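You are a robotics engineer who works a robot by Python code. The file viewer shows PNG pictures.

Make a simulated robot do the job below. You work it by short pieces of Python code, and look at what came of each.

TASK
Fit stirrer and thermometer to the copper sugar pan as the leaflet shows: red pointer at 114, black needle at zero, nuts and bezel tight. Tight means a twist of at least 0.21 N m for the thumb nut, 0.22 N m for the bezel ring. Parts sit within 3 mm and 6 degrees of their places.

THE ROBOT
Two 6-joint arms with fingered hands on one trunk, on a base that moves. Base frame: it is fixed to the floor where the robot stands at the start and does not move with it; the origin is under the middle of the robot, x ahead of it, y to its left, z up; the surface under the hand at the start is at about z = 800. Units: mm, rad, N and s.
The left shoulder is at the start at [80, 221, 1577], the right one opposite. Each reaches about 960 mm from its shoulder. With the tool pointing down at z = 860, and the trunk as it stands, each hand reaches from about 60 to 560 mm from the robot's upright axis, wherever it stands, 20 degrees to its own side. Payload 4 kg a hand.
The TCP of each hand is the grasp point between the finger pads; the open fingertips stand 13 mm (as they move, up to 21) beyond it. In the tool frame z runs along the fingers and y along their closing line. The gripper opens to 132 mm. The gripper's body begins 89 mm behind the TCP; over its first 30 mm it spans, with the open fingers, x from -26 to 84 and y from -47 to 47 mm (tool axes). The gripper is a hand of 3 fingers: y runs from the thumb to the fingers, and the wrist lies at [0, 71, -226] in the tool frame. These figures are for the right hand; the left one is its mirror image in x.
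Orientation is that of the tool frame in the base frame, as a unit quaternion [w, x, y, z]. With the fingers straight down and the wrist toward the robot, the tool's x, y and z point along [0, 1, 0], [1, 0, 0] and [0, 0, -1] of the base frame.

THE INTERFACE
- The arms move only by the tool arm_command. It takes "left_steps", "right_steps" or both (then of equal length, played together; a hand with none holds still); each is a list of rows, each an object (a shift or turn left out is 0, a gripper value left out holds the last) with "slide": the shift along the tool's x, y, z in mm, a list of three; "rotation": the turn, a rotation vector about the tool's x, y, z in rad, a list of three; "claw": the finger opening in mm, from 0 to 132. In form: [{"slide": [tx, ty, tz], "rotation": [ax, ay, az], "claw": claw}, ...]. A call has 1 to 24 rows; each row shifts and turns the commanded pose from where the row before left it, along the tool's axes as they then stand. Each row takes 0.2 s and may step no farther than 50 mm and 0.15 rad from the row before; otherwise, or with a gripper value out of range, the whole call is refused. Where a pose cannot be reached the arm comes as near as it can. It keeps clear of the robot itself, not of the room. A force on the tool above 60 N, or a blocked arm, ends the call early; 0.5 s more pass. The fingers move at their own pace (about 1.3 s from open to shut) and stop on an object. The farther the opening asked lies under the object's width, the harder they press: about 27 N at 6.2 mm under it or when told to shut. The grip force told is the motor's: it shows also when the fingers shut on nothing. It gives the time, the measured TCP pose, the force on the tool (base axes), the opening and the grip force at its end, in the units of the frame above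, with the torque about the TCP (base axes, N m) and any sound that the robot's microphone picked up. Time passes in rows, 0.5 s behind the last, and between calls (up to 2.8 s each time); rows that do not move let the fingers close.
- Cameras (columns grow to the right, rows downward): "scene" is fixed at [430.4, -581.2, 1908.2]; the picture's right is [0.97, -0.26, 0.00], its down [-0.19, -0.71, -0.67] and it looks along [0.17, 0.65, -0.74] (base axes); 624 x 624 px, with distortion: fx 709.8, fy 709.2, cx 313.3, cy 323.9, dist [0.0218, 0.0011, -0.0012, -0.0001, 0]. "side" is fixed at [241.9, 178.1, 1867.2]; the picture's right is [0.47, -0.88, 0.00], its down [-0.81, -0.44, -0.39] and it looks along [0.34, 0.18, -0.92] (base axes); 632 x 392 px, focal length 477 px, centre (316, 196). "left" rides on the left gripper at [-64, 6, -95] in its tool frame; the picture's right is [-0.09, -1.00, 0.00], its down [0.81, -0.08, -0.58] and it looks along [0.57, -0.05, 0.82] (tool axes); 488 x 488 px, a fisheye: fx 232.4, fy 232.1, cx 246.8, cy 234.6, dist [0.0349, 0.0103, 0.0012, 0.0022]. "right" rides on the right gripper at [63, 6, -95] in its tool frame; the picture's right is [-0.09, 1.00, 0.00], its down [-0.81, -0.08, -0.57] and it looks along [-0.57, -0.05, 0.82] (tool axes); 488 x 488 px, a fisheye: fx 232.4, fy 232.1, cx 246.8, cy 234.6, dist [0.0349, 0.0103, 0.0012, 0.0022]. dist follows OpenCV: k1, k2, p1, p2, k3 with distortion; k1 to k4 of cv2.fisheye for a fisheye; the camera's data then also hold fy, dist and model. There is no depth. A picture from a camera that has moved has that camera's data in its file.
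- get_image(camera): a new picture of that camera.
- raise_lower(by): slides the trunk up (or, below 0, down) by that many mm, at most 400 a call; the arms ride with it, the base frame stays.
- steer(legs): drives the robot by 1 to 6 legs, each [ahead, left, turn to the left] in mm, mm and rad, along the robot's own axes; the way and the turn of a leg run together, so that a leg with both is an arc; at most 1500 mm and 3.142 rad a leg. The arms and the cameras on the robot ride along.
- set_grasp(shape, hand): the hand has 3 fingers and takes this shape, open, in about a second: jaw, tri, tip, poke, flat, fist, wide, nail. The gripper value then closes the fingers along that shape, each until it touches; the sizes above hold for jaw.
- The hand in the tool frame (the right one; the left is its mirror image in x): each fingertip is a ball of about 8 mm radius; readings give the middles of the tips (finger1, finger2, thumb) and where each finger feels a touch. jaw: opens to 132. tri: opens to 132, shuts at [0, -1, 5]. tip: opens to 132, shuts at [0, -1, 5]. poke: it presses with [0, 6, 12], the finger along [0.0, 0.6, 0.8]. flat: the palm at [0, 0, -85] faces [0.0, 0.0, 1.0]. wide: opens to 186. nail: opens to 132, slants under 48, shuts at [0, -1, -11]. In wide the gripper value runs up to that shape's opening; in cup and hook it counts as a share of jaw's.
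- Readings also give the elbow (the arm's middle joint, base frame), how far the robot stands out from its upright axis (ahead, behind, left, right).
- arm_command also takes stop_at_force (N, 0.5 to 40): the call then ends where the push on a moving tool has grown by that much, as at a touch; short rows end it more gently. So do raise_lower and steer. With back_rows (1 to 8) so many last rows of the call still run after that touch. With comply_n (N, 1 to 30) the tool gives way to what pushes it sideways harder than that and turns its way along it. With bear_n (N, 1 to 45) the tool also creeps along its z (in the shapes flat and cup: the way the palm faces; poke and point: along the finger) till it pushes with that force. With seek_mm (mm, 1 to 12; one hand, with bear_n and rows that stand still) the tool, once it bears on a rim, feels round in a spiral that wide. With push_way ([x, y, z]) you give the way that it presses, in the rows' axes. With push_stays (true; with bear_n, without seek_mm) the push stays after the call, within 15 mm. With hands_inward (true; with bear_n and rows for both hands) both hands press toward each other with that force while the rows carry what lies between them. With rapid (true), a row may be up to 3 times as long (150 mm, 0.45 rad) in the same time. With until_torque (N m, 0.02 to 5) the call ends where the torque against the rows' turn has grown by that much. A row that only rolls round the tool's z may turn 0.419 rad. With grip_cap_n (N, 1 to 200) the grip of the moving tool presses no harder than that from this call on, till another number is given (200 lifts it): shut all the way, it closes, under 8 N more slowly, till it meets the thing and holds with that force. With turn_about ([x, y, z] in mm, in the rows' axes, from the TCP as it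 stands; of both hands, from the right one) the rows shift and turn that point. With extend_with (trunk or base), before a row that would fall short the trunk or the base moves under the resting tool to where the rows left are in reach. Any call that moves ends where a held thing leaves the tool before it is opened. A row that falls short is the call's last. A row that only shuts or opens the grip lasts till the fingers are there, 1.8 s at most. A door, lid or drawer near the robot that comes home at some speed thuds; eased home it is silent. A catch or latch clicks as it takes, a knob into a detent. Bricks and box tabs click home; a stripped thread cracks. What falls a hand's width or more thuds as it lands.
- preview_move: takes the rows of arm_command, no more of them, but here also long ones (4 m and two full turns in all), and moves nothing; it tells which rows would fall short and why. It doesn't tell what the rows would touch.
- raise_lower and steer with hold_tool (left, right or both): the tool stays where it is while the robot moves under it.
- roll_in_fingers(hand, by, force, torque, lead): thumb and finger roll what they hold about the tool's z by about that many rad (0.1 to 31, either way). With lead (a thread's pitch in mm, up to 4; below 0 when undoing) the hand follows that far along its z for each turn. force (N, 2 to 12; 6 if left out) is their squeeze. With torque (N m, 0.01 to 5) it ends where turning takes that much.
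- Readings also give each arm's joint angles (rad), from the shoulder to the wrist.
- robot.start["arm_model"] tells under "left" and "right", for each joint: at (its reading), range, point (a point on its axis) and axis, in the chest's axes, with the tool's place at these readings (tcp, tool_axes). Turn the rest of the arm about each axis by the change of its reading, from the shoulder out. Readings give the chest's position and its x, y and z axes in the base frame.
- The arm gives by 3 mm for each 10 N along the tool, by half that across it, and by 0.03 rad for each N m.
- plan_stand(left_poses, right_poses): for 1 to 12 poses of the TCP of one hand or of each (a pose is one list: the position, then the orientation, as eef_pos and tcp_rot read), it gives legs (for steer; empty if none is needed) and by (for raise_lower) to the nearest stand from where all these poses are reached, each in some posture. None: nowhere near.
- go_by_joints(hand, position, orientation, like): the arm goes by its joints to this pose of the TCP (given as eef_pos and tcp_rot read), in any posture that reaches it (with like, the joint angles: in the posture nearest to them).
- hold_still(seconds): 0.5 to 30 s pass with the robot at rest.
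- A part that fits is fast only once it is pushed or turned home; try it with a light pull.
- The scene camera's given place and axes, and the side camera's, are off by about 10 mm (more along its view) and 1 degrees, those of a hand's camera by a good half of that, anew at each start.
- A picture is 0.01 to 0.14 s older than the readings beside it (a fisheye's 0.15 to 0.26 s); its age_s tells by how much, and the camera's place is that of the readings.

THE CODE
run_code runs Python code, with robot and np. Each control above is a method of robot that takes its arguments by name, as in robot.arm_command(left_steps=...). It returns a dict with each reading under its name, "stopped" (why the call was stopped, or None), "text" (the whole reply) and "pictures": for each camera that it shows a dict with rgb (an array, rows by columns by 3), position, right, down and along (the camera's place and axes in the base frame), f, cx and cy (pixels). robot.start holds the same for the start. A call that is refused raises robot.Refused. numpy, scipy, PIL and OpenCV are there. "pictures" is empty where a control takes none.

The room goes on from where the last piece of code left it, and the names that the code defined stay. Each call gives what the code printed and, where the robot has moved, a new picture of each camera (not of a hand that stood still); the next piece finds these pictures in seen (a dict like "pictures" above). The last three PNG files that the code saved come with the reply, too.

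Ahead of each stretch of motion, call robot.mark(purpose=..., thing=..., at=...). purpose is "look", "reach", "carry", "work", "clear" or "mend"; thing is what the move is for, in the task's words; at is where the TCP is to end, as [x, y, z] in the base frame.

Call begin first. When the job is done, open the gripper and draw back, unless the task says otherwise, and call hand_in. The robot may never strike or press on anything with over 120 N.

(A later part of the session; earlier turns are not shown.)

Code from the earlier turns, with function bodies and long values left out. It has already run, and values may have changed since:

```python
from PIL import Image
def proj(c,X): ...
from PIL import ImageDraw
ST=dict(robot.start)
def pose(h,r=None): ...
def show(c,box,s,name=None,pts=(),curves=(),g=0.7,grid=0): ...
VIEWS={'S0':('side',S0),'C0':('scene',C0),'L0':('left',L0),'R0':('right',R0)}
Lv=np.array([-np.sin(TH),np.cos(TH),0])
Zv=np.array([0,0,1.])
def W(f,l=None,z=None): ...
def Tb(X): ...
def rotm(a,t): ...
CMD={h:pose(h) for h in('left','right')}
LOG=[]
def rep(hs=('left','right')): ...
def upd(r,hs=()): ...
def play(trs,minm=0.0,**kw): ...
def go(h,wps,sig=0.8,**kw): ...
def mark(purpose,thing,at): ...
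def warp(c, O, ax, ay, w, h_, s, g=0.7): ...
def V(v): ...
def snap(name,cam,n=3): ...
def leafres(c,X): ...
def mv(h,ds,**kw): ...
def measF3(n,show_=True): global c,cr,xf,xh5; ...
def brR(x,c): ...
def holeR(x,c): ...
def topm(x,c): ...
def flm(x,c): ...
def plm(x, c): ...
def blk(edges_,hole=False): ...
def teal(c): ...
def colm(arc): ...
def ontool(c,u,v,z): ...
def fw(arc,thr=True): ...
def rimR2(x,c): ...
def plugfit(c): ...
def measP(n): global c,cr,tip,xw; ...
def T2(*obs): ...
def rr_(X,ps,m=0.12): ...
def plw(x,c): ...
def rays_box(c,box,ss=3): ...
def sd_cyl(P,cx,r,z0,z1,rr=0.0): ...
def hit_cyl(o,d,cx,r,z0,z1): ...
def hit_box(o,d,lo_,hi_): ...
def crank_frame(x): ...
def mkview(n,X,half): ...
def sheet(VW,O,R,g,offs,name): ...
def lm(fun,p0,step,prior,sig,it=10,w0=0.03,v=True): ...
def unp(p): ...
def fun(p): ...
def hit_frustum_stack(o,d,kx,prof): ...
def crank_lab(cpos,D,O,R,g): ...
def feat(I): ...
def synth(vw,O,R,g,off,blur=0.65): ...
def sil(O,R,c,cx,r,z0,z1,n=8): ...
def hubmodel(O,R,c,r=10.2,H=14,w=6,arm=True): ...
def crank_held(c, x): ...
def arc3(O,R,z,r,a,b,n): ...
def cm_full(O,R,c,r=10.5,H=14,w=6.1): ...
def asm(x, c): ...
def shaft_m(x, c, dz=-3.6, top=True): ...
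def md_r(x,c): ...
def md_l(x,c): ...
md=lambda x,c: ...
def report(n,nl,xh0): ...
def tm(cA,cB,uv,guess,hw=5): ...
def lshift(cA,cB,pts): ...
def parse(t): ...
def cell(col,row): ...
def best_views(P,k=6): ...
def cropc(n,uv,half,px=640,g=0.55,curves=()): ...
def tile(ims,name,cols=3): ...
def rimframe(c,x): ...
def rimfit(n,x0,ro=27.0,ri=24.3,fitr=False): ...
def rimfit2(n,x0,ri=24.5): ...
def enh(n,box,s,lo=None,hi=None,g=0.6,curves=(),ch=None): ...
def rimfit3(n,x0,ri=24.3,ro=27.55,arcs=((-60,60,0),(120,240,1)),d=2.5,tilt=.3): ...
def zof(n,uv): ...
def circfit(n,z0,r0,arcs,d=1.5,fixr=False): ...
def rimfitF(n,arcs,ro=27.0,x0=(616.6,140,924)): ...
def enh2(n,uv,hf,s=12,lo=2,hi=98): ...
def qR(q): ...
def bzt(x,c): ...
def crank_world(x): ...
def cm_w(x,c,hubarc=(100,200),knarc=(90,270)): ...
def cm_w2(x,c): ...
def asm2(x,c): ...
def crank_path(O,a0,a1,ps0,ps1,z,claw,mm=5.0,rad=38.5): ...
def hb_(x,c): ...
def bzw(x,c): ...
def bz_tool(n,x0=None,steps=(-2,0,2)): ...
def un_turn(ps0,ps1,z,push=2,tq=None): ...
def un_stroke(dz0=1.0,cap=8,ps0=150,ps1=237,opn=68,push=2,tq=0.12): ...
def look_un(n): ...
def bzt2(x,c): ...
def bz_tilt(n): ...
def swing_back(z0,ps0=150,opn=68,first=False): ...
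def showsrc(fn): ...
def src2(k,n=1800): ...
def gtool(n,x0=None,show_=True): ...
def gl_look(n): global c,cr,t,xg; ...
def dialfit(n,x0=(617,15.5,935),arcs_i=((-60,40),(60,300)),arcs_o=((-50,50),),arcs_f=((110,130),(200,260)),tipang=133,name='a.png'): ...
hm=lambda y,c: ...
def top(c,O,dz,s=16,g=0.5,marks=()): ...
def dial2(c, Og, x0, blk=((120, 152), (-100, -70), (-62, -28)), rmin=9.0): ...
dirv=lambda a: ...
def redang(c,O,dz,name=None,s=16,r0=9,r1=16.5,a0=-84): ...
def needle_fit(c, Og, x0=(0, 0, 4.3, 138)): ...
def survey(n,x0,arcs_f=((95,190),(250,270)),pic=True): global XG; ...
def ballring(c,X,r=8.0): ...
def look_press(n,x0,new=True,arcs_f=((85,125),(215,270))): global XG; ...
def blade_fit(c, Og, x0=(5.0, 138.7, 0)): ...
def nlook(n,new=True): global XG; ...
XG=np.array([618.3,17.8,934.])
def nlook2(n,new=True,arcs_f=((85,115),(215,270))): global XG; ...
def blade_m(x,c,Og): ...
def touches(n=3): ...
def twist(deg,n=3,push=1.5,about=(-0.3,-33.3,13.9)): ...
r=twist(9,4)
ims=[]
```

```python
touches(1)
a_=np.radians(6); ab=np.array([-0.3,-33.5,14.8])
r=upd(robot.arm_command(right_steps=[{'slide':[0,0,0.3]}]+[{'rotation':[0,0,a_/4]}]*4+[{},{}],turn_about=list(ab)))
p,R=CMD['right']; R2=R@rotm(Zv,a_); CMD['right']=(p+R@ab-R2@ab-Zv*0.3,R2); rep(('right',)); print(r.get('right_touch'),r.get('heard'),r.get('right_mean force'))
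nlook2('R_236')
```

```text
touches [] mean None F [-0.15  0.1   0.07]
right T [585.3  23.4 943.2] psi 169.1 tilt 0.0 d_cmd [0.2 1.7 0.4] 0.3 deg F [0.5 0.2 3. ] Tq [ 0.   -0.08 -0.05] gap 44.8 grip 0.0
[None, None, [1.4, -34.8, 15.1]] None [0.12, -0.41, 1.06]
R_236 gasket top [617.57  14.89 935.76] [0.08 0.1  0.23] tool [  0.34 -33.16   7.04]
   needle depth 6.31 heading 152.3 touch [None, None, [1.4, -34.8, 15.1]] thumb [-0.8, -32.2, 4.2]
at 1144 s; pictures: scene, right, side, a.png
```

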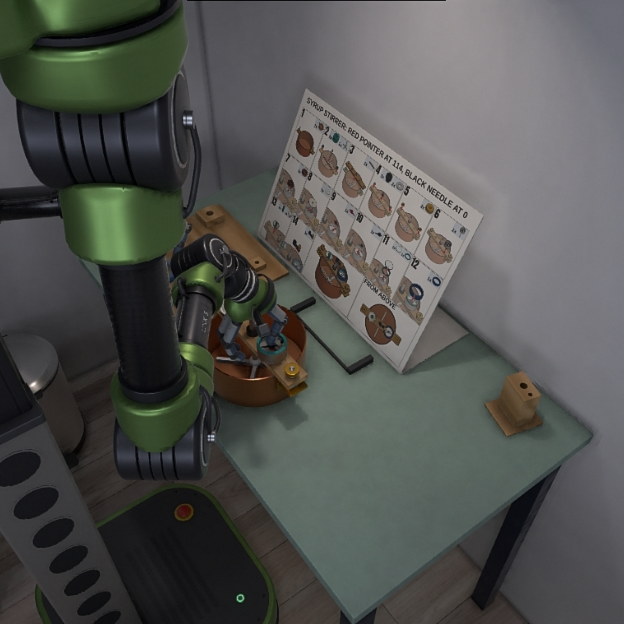

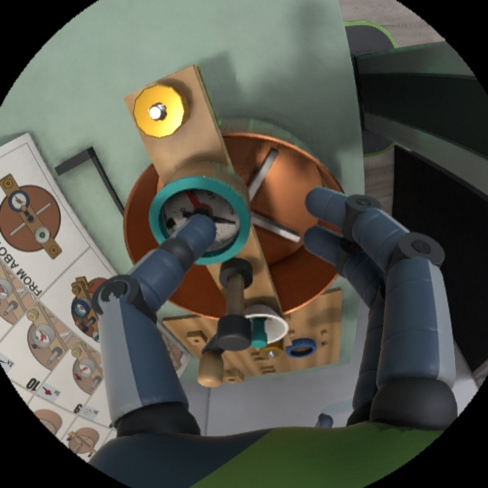

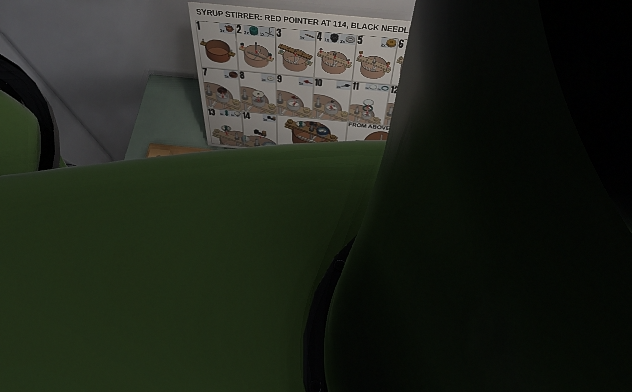

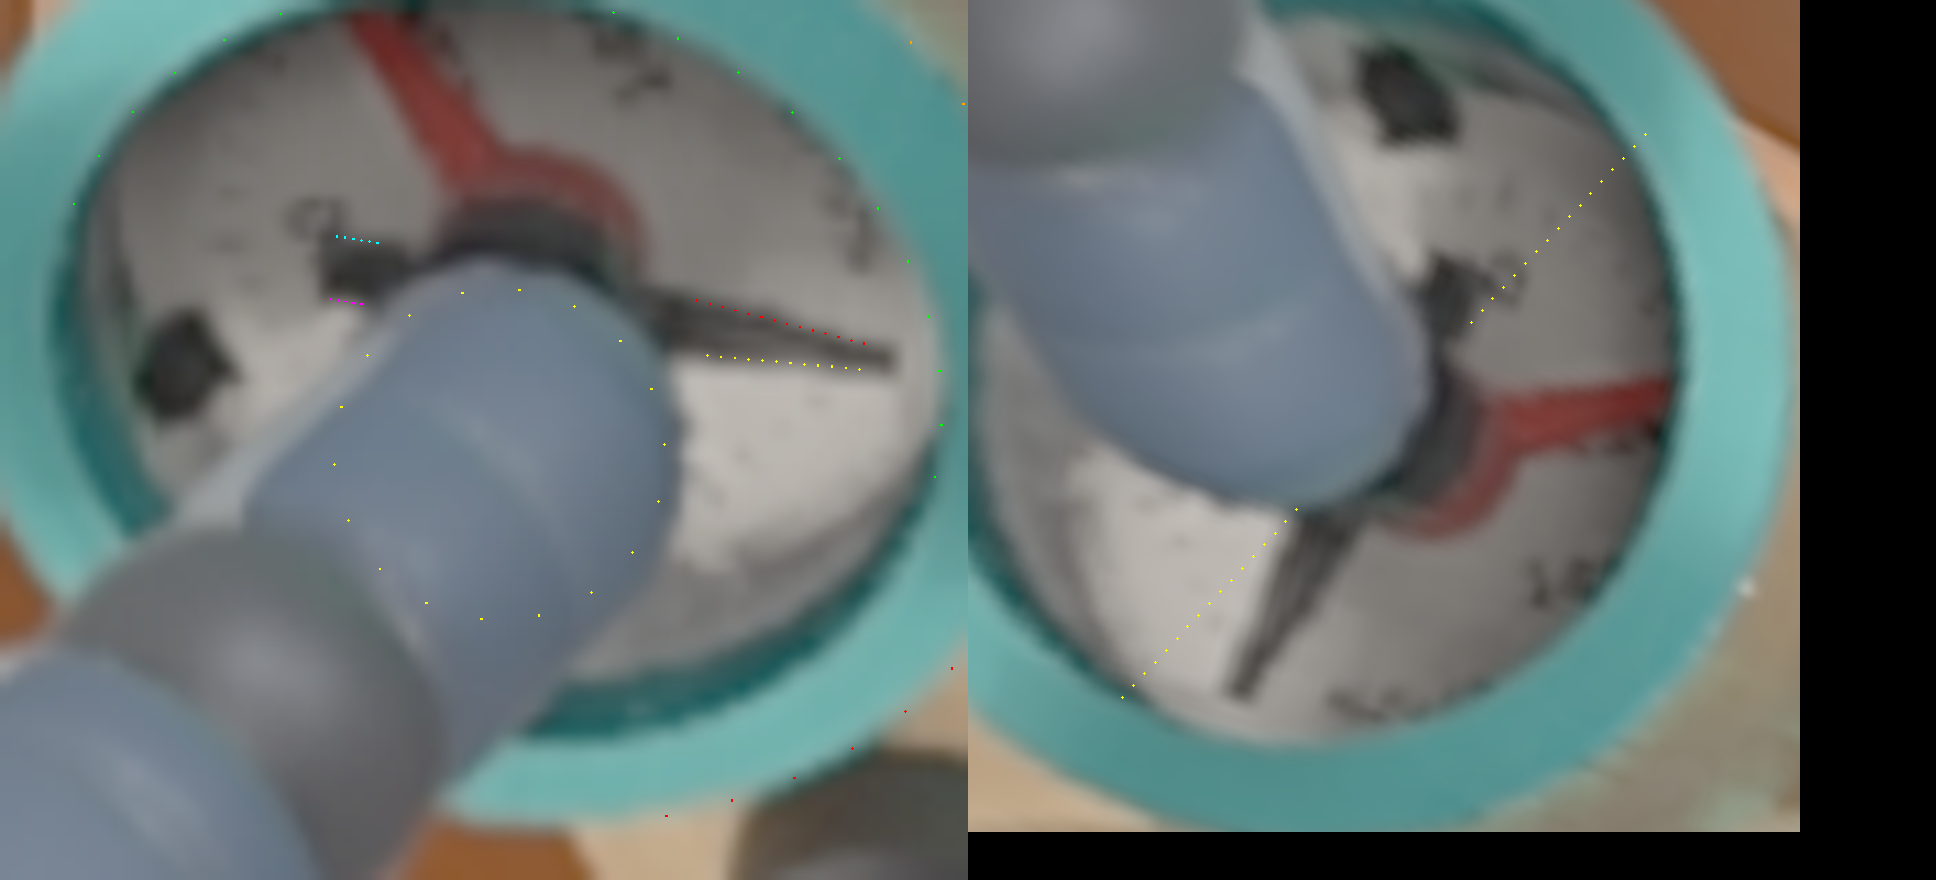

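```python
P0=W(840,409,803); ax=-Lv; ay=W(143,0,330)/np.hypot(143,330)
def bestpanel(u,v,w=95,h=110,s=9,k=1):
    X=P0+ax*u+ay*v; sc=[]
    for n in VIEWS:
        try: sc.append((leafres(V(n),X),n))
        except Exception: pass
    sc.sort(reverse=True); out=[]
    for _,n in sc[:k]:
        im=Image.fromarray(warp(V(n),X,ax,ay,w,h,s,0.7)); ImageDraw.Draw(im).text((4,4),n,fill='red'); out.append(im)
    return out
X=P0+ax*258+ay*180; Image.fromarray(warp(V('C11'),X,ax,ay,540,380,3,0.8)).save('b.png')
ims=[]
for u in (48,132,215,298): ims+=bestpanel(u,172,s=6.5,k=1)
tile(ims,'a.png',2)
```

```text
at 1144 s; pictures: b.png, a.png
```

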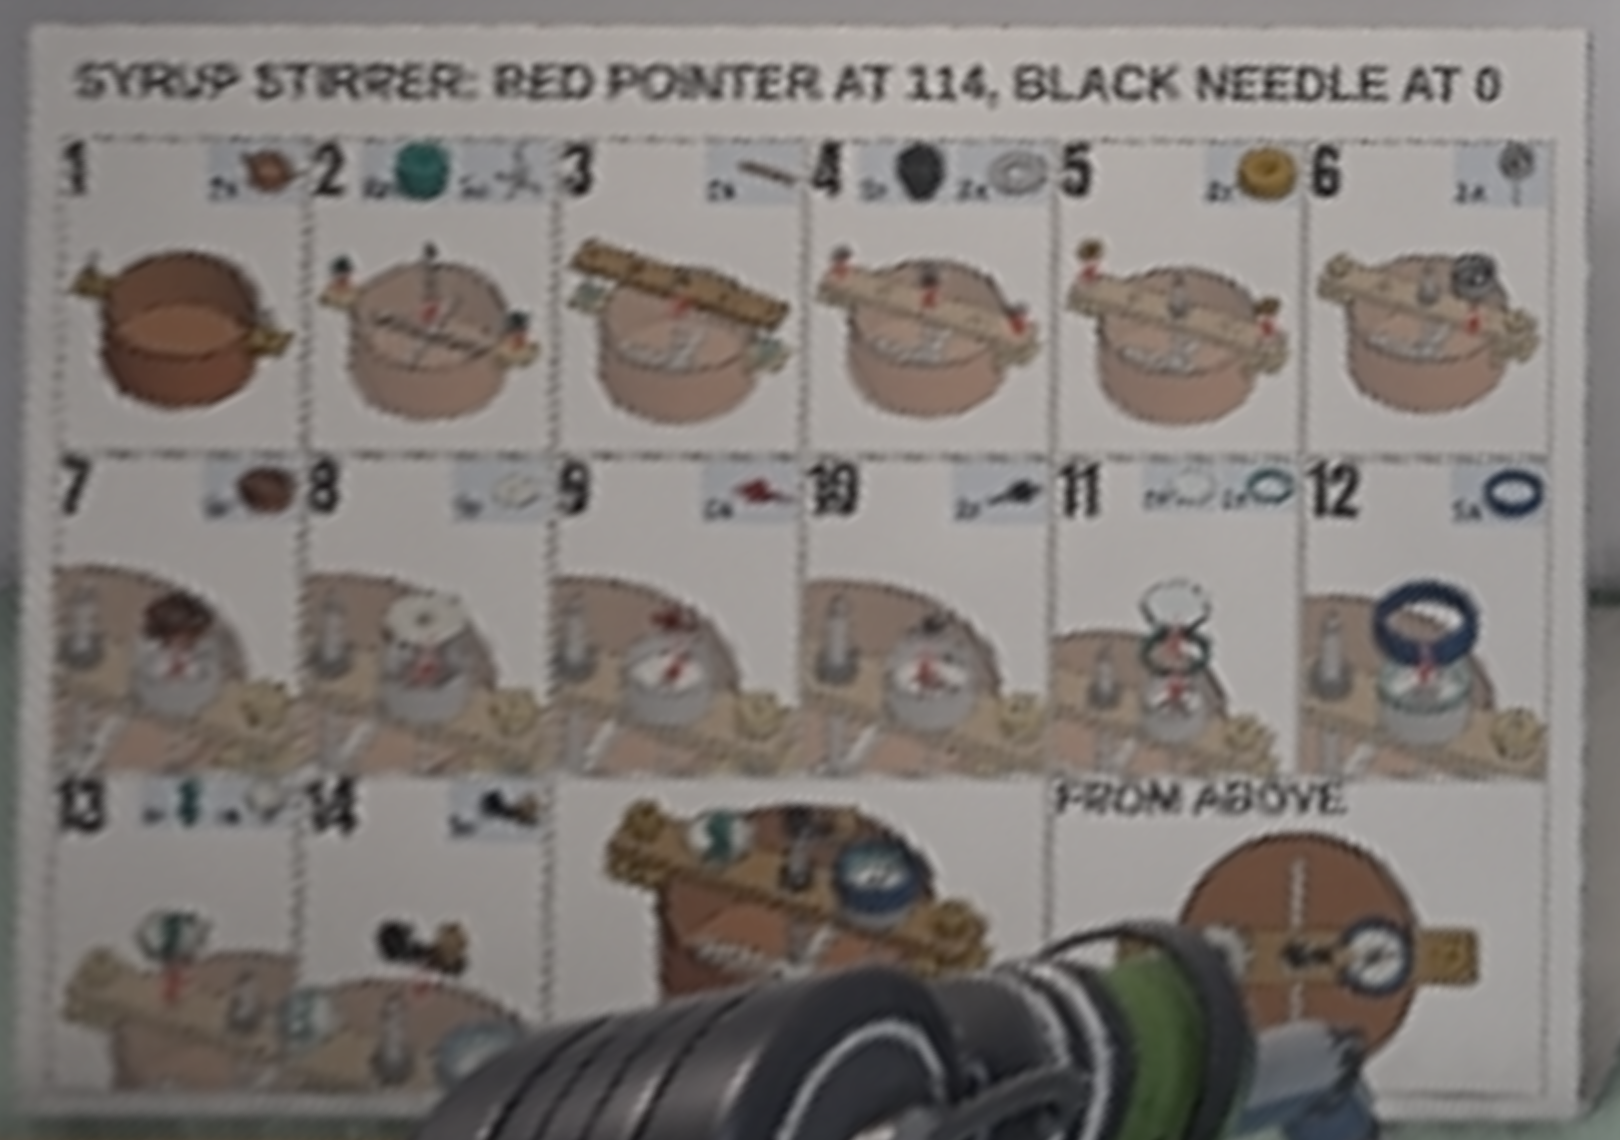

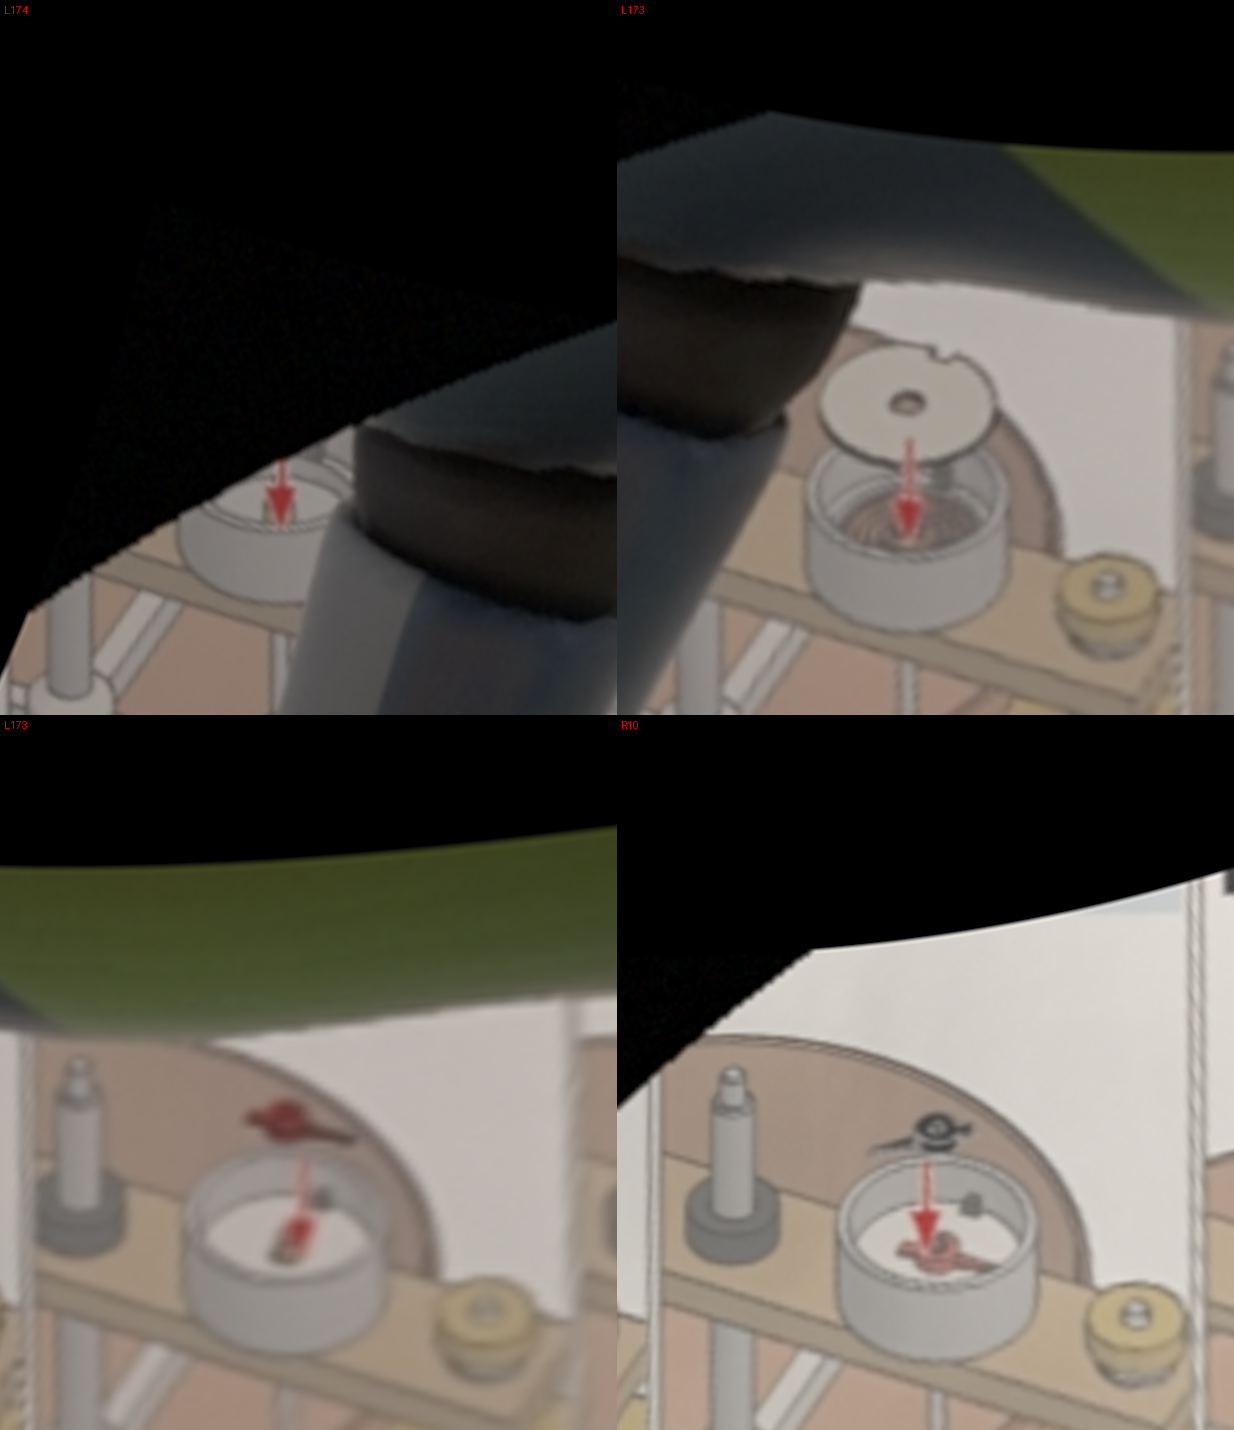

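```python
a_=np.radians(8); ab=np.array([0.3,-33.5,14.5])
r=upd(robot.arm_command(right_steps=[{}]*3+[{'rotation':[0,0,a_/4]}]*4+[{},{}],turn_about=list(ab),bear_n=6))
p,R=CMD['right']; R2=R@rotm(Zv,a_); CMD['right']=(p+R@ab-R2@ab,R2); rep(('right',)); print(r['text'].split('\n')[0],r.get('right_touch'),r.get('heard'),r.get('right_mean force'))
nlook2('R_237')
```

```text
right T [587.4  27.2 941.6] psi 160.8 tilt 0.4 d_cmd [ 1.   1.1 -1.2] 0.4 deg F [-0.8 -0.4  6.3] Tq [-0.04 -0.22 -0.03] gap 45.9 grip 0.1
clock: 1146.0 [None, None, [0.6, -34.8, 13.7]] None [-0.11, -0.48, 5.71]
R_237 gasket top [617.16  14.82 935.8 ] [0.11 0.1  0.3 ] tool [  0.58 -32.81   7.  ]
   needle depth 6.35 heading 151.2 touch [None, None, [0.6, -34.8, 13.7]] thumb [-0.5, -31.5, 4.0]
at 1146 s; pictures: scene, right, side, a.png
```

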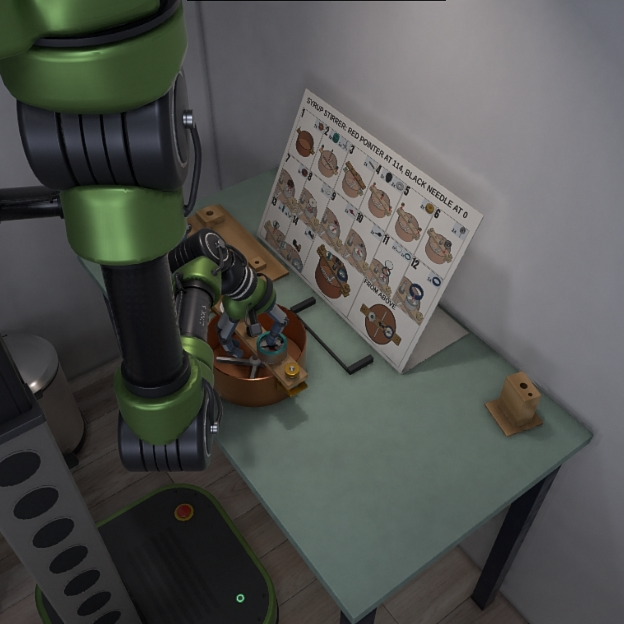

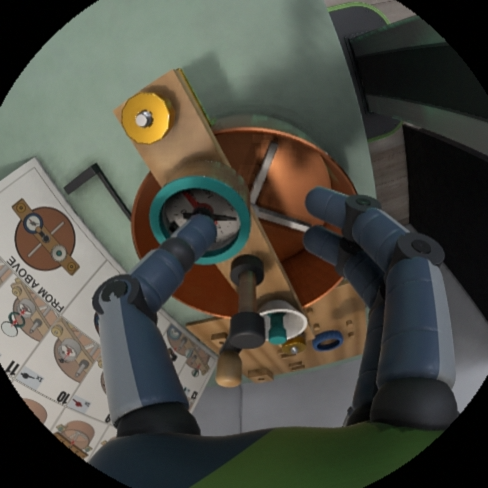

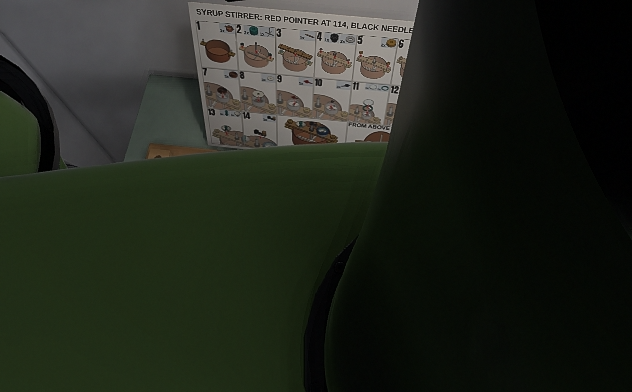

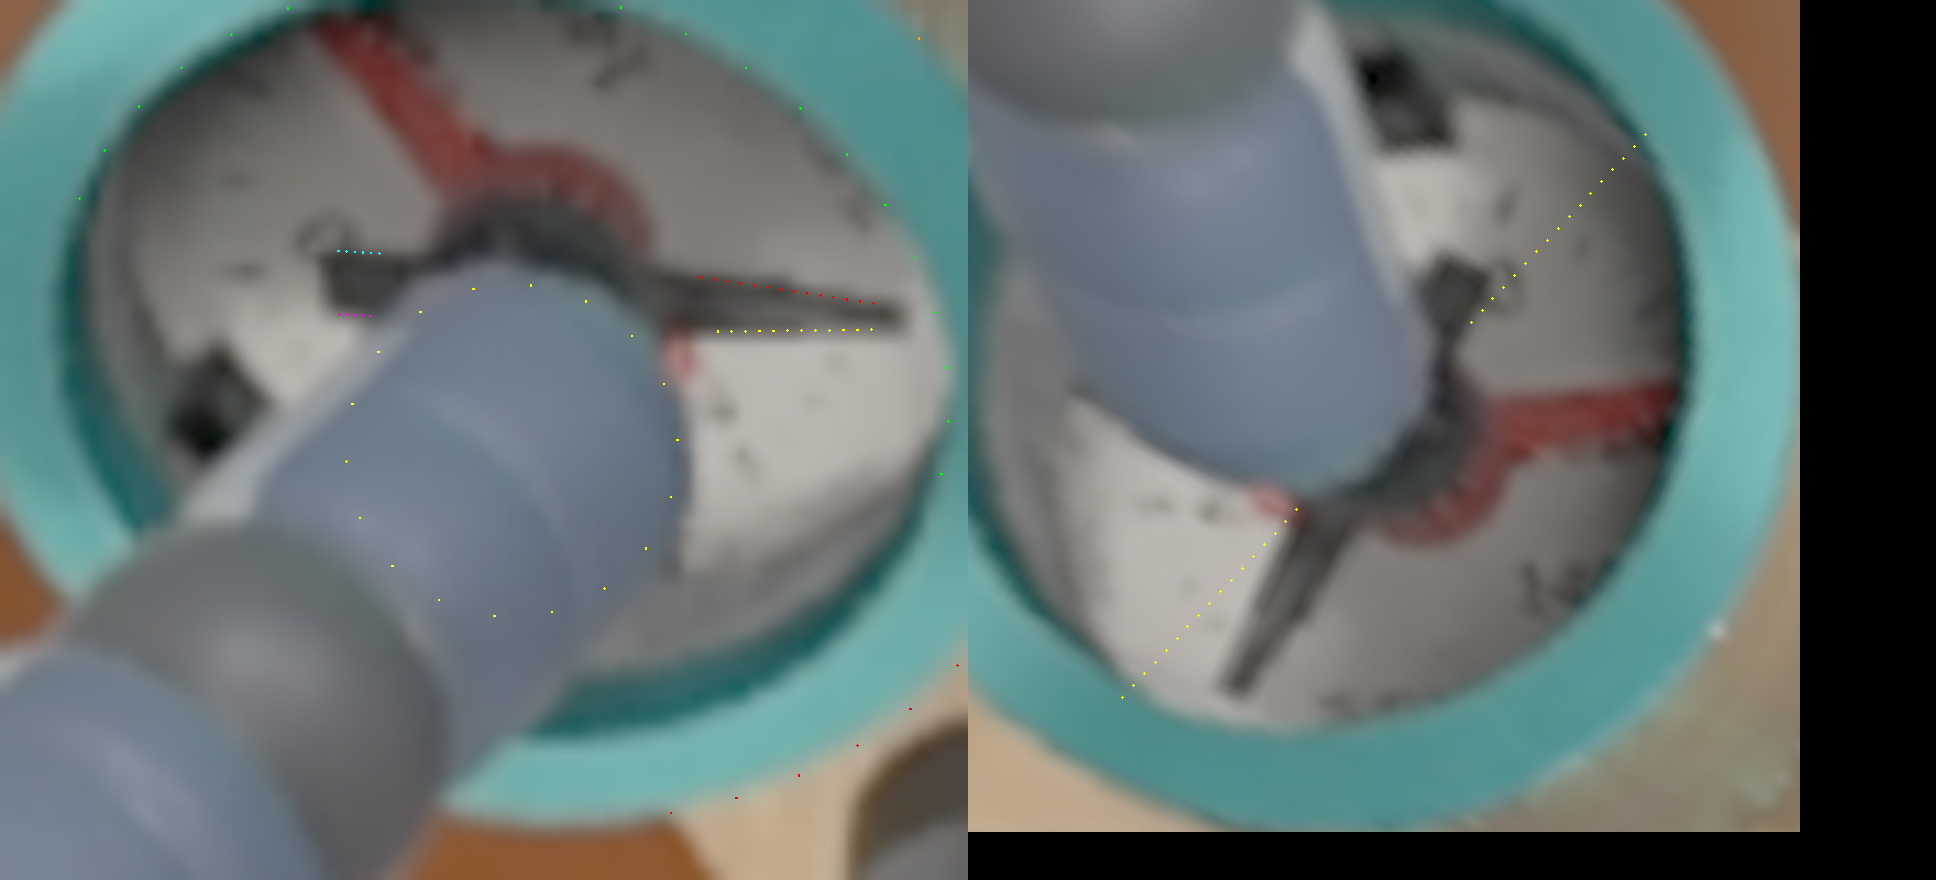

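```python
p,R=CMD['right']; p=pose('right')[0]*np.array([0,0,1])+p*np.array([1,1,0]); CMD['right']=(p,R)
mark('mend','black needle',p+R@np.array([6.5,11.75,4]))
r=go('right',[(p+Zv*4.0,R,2,46),(p+Zv*4.0+R@np.array([6.5,11.75,0]),R,4,46),(p+Zv*0.5+R@np.array([6.5,11.75,0]),R,2,46)],sig=0.4); print(r.get('right_touch'))
ST['right_touch']=r.get('right_touch')
nlook2('R_238',arcs_f=((85,110),(225,270)))
```

```text
right T [573.3  24.8 941. ] psi 160.9 tilt 0.1 d_cmd [ 0.2  1.  -1.1] 0.1 deg F [-0.1  0.3  0.9] Tq [-0.04  0.01  0.06] gap 45.6 grip 0.0
[None, None, [2.9, -25.2, 7.5]]
R_238 gasket top [617.85  15.44 936.59] [0.13 0.12 0.28] tool [ -6.73 -45.     5.51]
   needle depth 5.47 heading 151.0 touch [None, None, [2.9, -25.2, 7.5]] thumb [-0.5, -31.5, 4.0]
at 1148 s; pictures: scene, right, side, a.png
```

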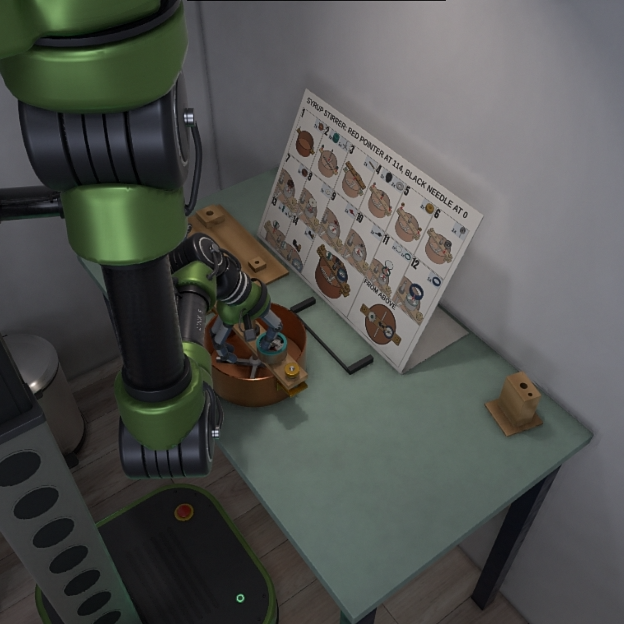

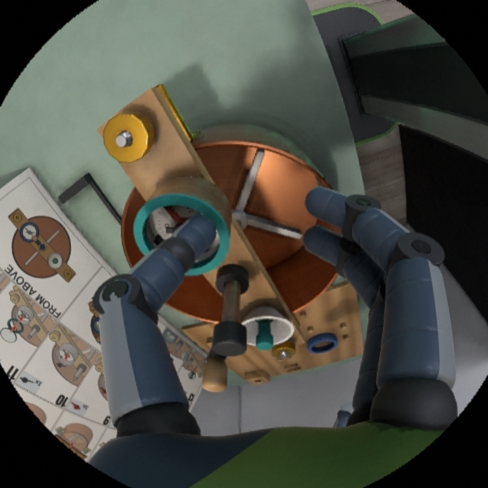

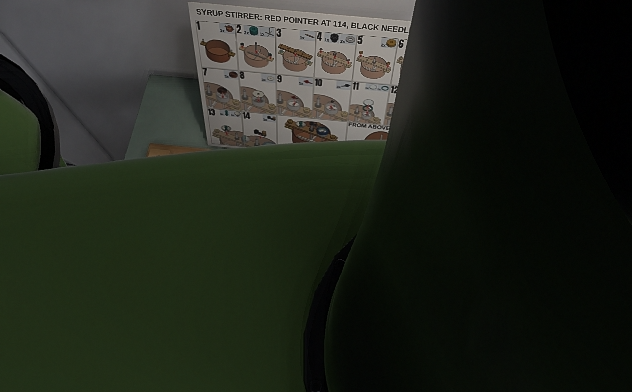

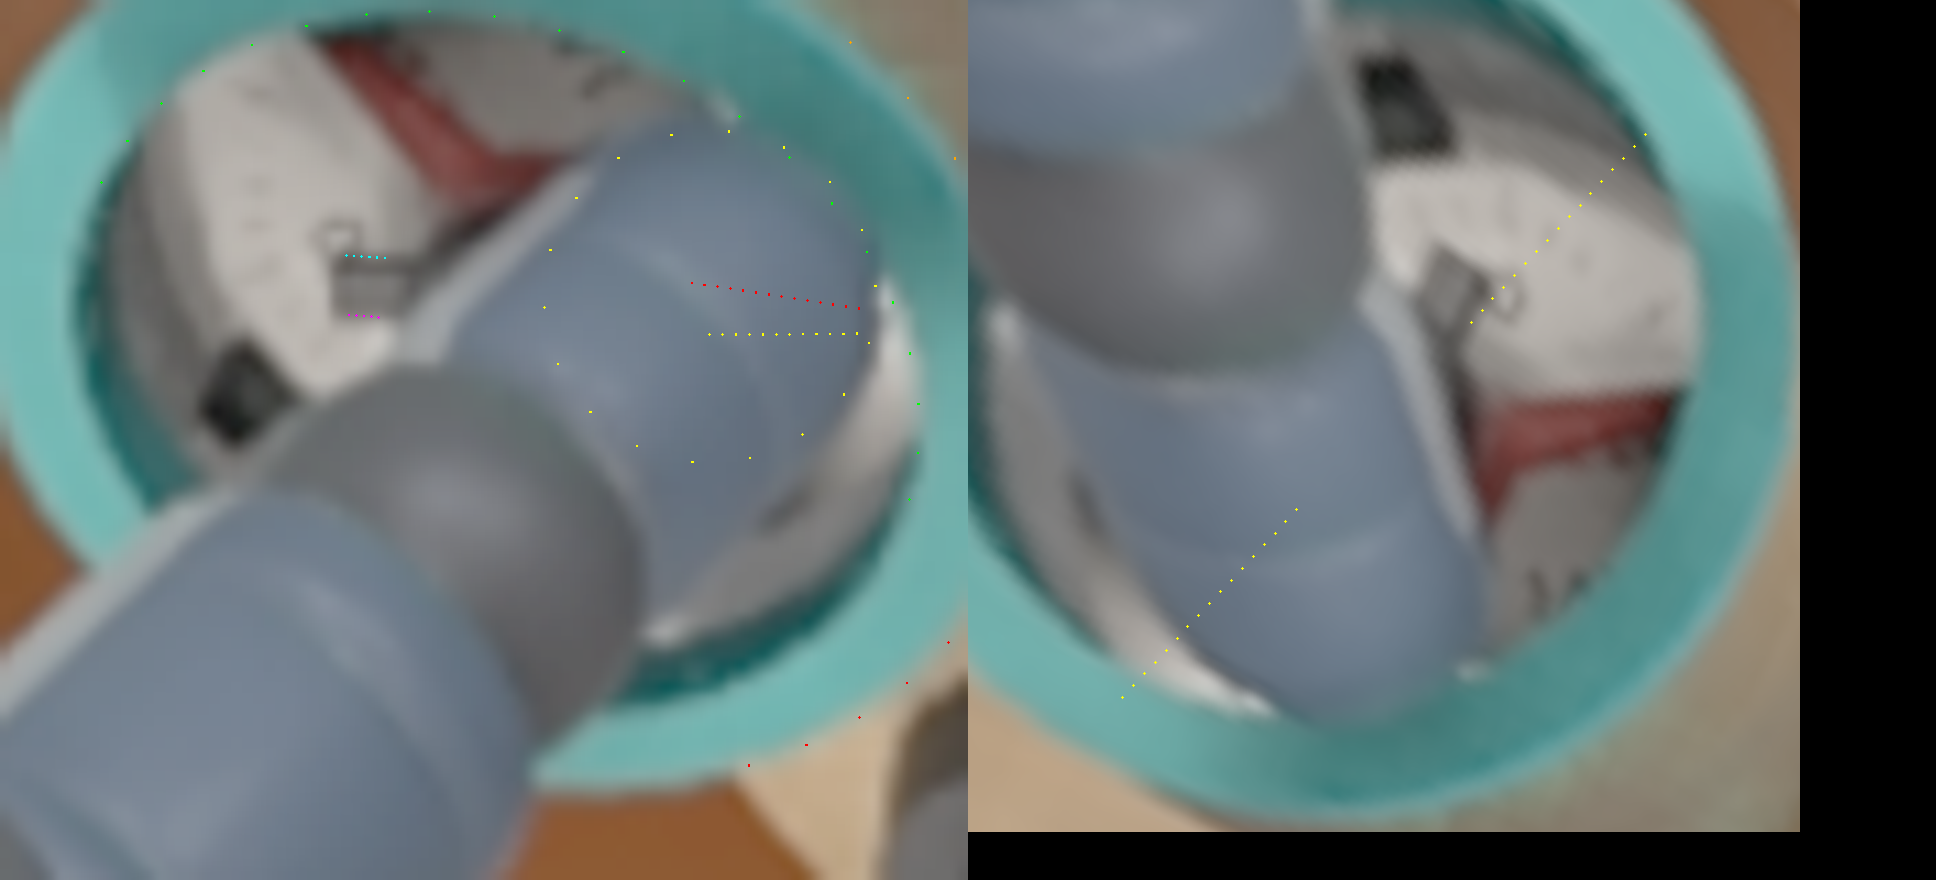

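```python
p,R=CMD['right']
r=go('right',[(p+R@np.array([-0.7,-1.1,0.3]),R,0.7,46),(p+R@np.array([-0.7,-1.1,3.0]),R,0.8,46)],sig=0.3,stop_at_force=2.0); print(r.get('right_touch'),r.get('heard'))
ST['right_touch']=r.get('right_touch')
def tail_look(n,arcs_f=((85,105),(235,270)),new=True,name='a.png'):
    global XG
    if new: snap(n,'right',24)
    c=V(n); p,R=c['tool']; XG,cv,a0=dialfit(n,XG,arcs_f=arcs_f); Og=W(XG); u,v=proj(c,Og[None])[0]
    i1=show(c,(u-44,v-36,u+44,v+44),11,g=0.5,curves=[a_[::2] for a_ in cv[0]])
    i2=top(c,Og,10.0,g=0.5,marks=(137.1-180,151.5-180,-79.6,4)); tile([i1,i2],name,2)
tail_look('R_239')
```

```text
right T [573.9  25.3 936.8] psi 160.7 tilt 0.1 d_cmd [-0.5  1.1 -2.3] 0.2 deg F [-1.6 -1.7  0.8] Tq [-0.   -0.01 -0.03] gap 45.6 grip 0.0
[None, None, [-5.0, -37.2, 12.2]] None
R_239 gasket top [617.63  15.58 936.12] [0.14 0.12 0.31] tool [ -6.1  -43.66   2.98]
at 1150 s; pictures: scene, side, a.png
```

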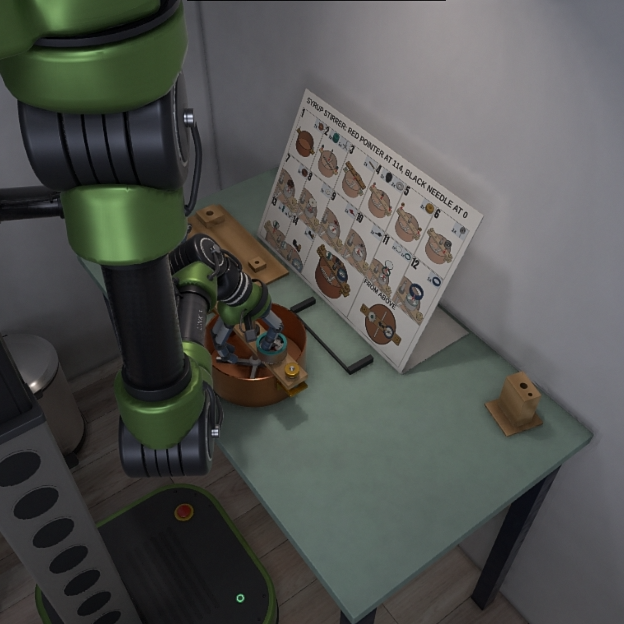

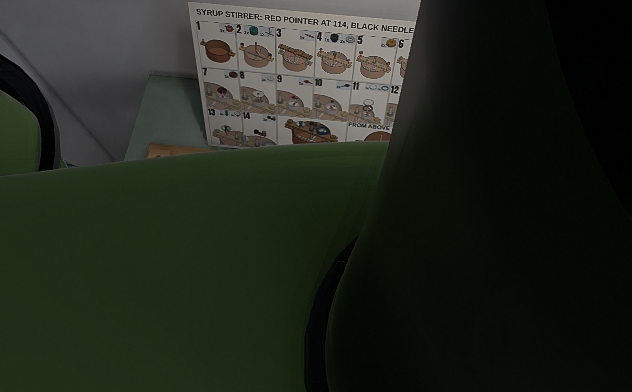

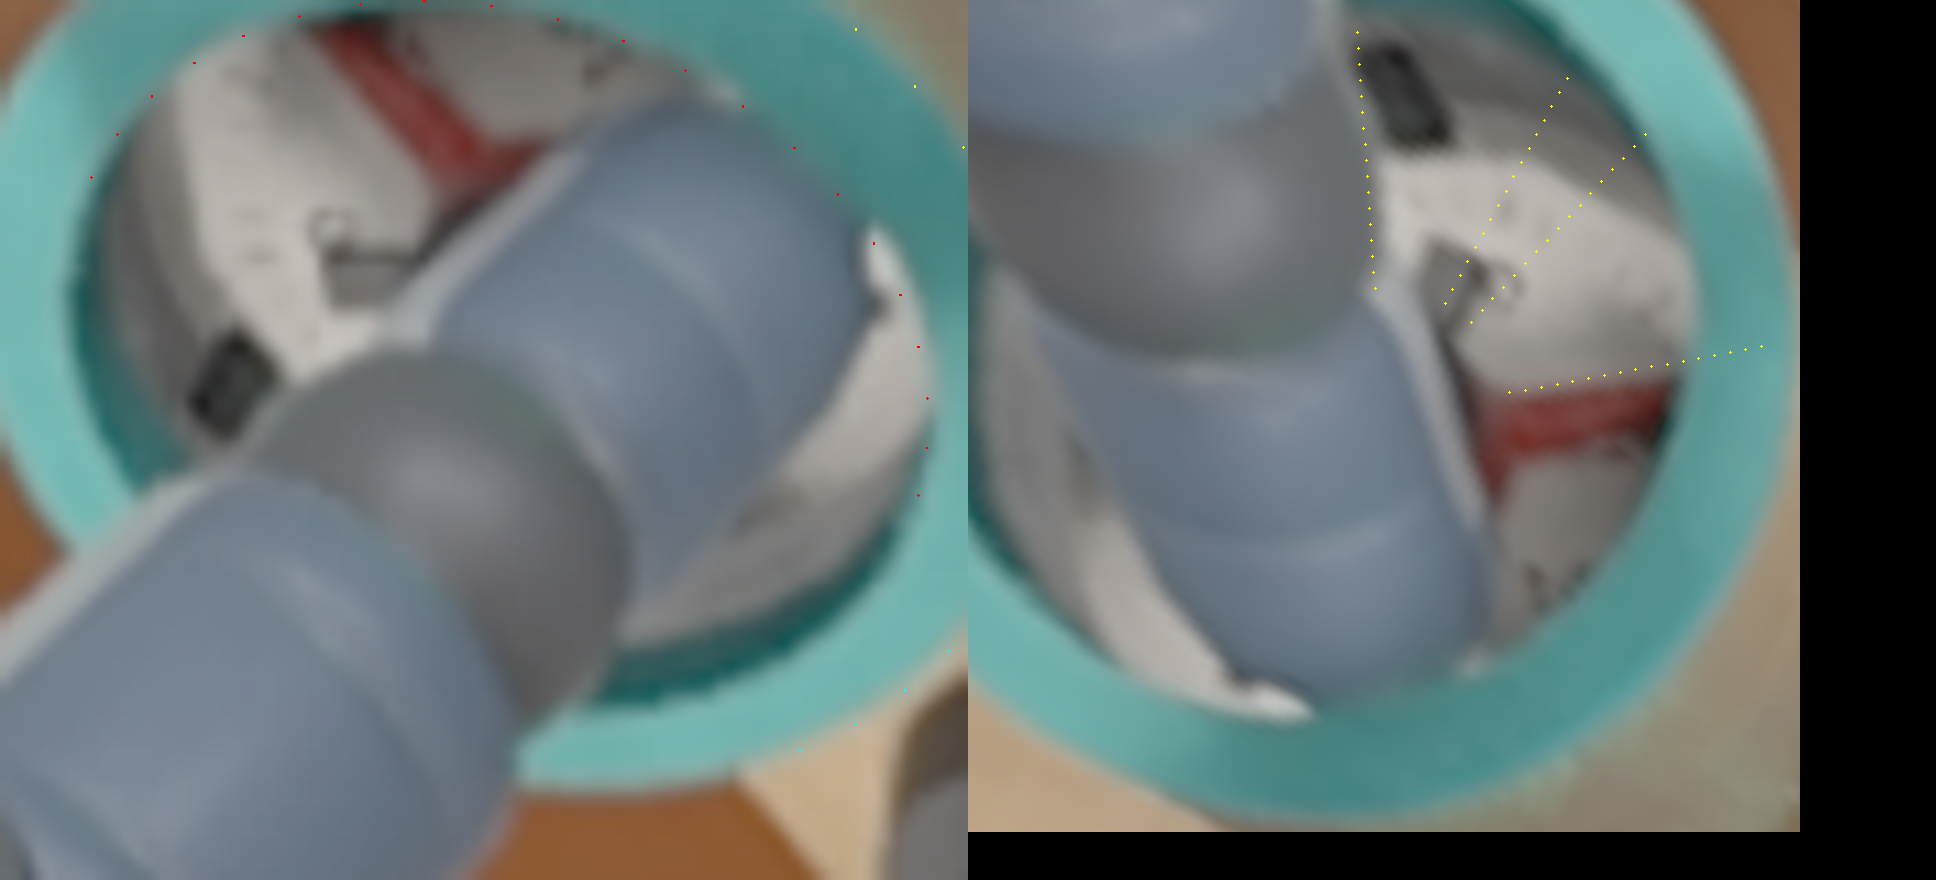

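```python
p,R=CMD['right']
tr=[(p+R@np.array([0,0.5,0]),R,46),(p+R@np.array([0,1.0,0.2]),R,46)]+[(p+R@np.array([-0.4*i,1.0,0.2]),R,46) for i in range(1,8)]
r=play({'right':tr},stop_at_force=3.0); print(r.get('right_touch'),r.get('heard'))
touches(2)
tail_look('R_240')
```

```text
STOPPED: stopped in row 9 (right hand): the force on the tool changed by as much as was asked; the commanded pose now lies on the row's line, as far along as the tool got
right T [574.5  26.3 936.7] psi 160.6 tilt 0.2 d_cmd [0. 0. 0.] 0.0 deg F [-0.8 -1.7  0.4] Tq [-0.01  0.02 -0.08] gap 46.2 grip 0.1
[None, None, [-4.2, -36.9, 10.9]] None
touches [[-4.6, -35.9, 9.9], [-4.6, -35.9, 10.8]] mean [ -4.6 -35.9  10.4] F [-0.78 -1.38  0.02]
R_240 gasket top [618.16  16.82 936.15] [0.15 0.11 0.31] tool [ -5.56 -44.34   0.54]
at 1153 s; pictures: scene, side, a.png
```

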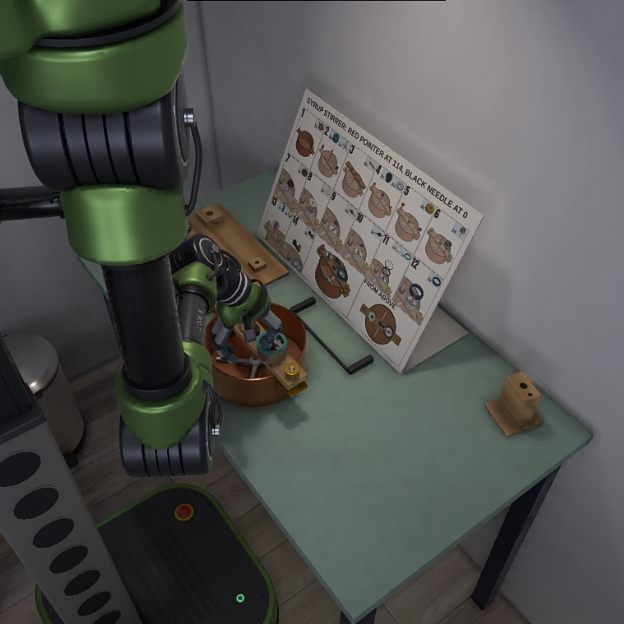

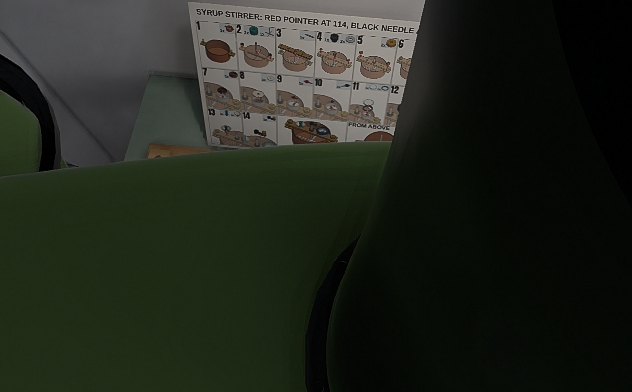

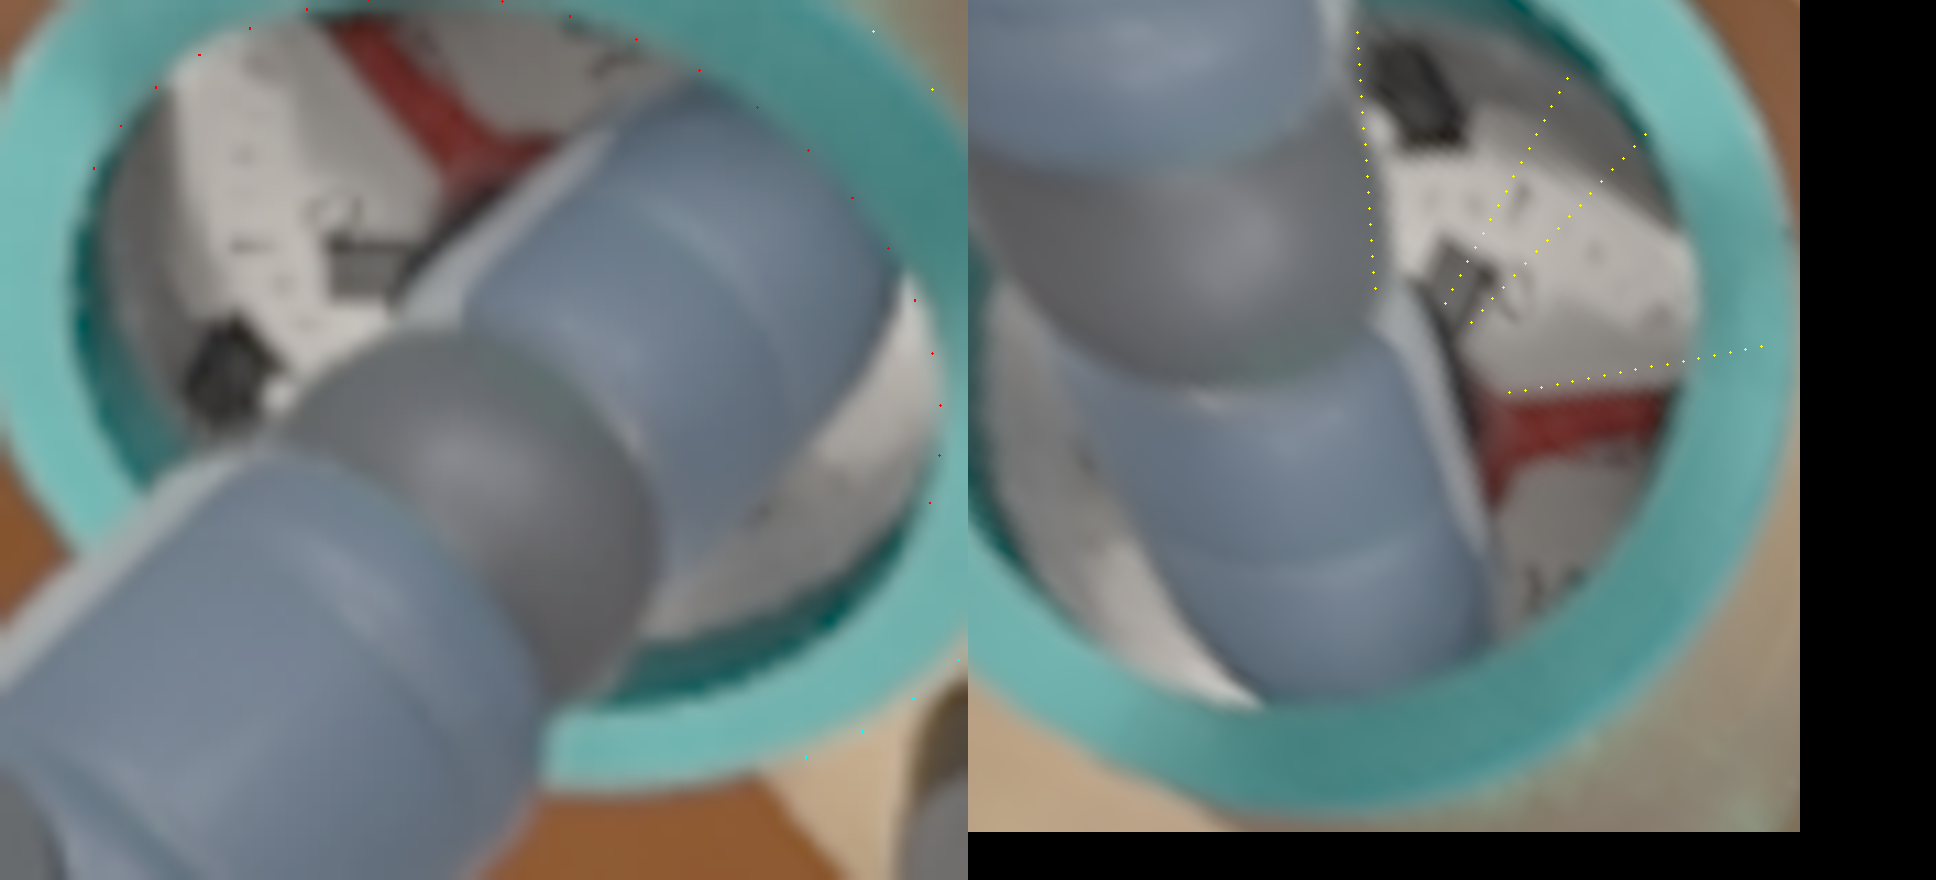

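```python
p,R=CMD['right']
tr=[(p+R@np.array([-0.35*i,0,0]),R,46) for i in range(1,6)]
r=play({'right':tr},stop_at_force=3.5); print(r.get('right_touch'),r.get('heard'))
touches(1)
tail_look('R_241')
cl=snap('L241','left',8); u,v=proj(cl,W([617,15,925])[None])[0]
tile([show(V(n),(u-30,v-30,u+45,v+30),12,g=0.6) for n in ('L223','L241')],'b.png',2)
```

```text
right T [574.7  26.4 936.8] psi 160.8 tilt 0.2 d_cmd [-0.3 -1.5  0.1] 0.2 deg F [-0.8 -2.4  0.2] Tq [-0.07 -0.05 -0.1 ] gap 46.0 grip 0.0
[None, None, [-4.4, -36.0, 11.2]] None
touches [[-4.6, -37.5, 11.4]] mean [ -4.6 -37.5  11.4] F [-1.24 -3.21  1.68]
R_241 gasket top [618.94  18.51 935.62] [0.15 0.12 0.33] tool [ -5.67 -44.52   1.06]
at 1155 s; pictures: scene, side, a.png, b.png
```

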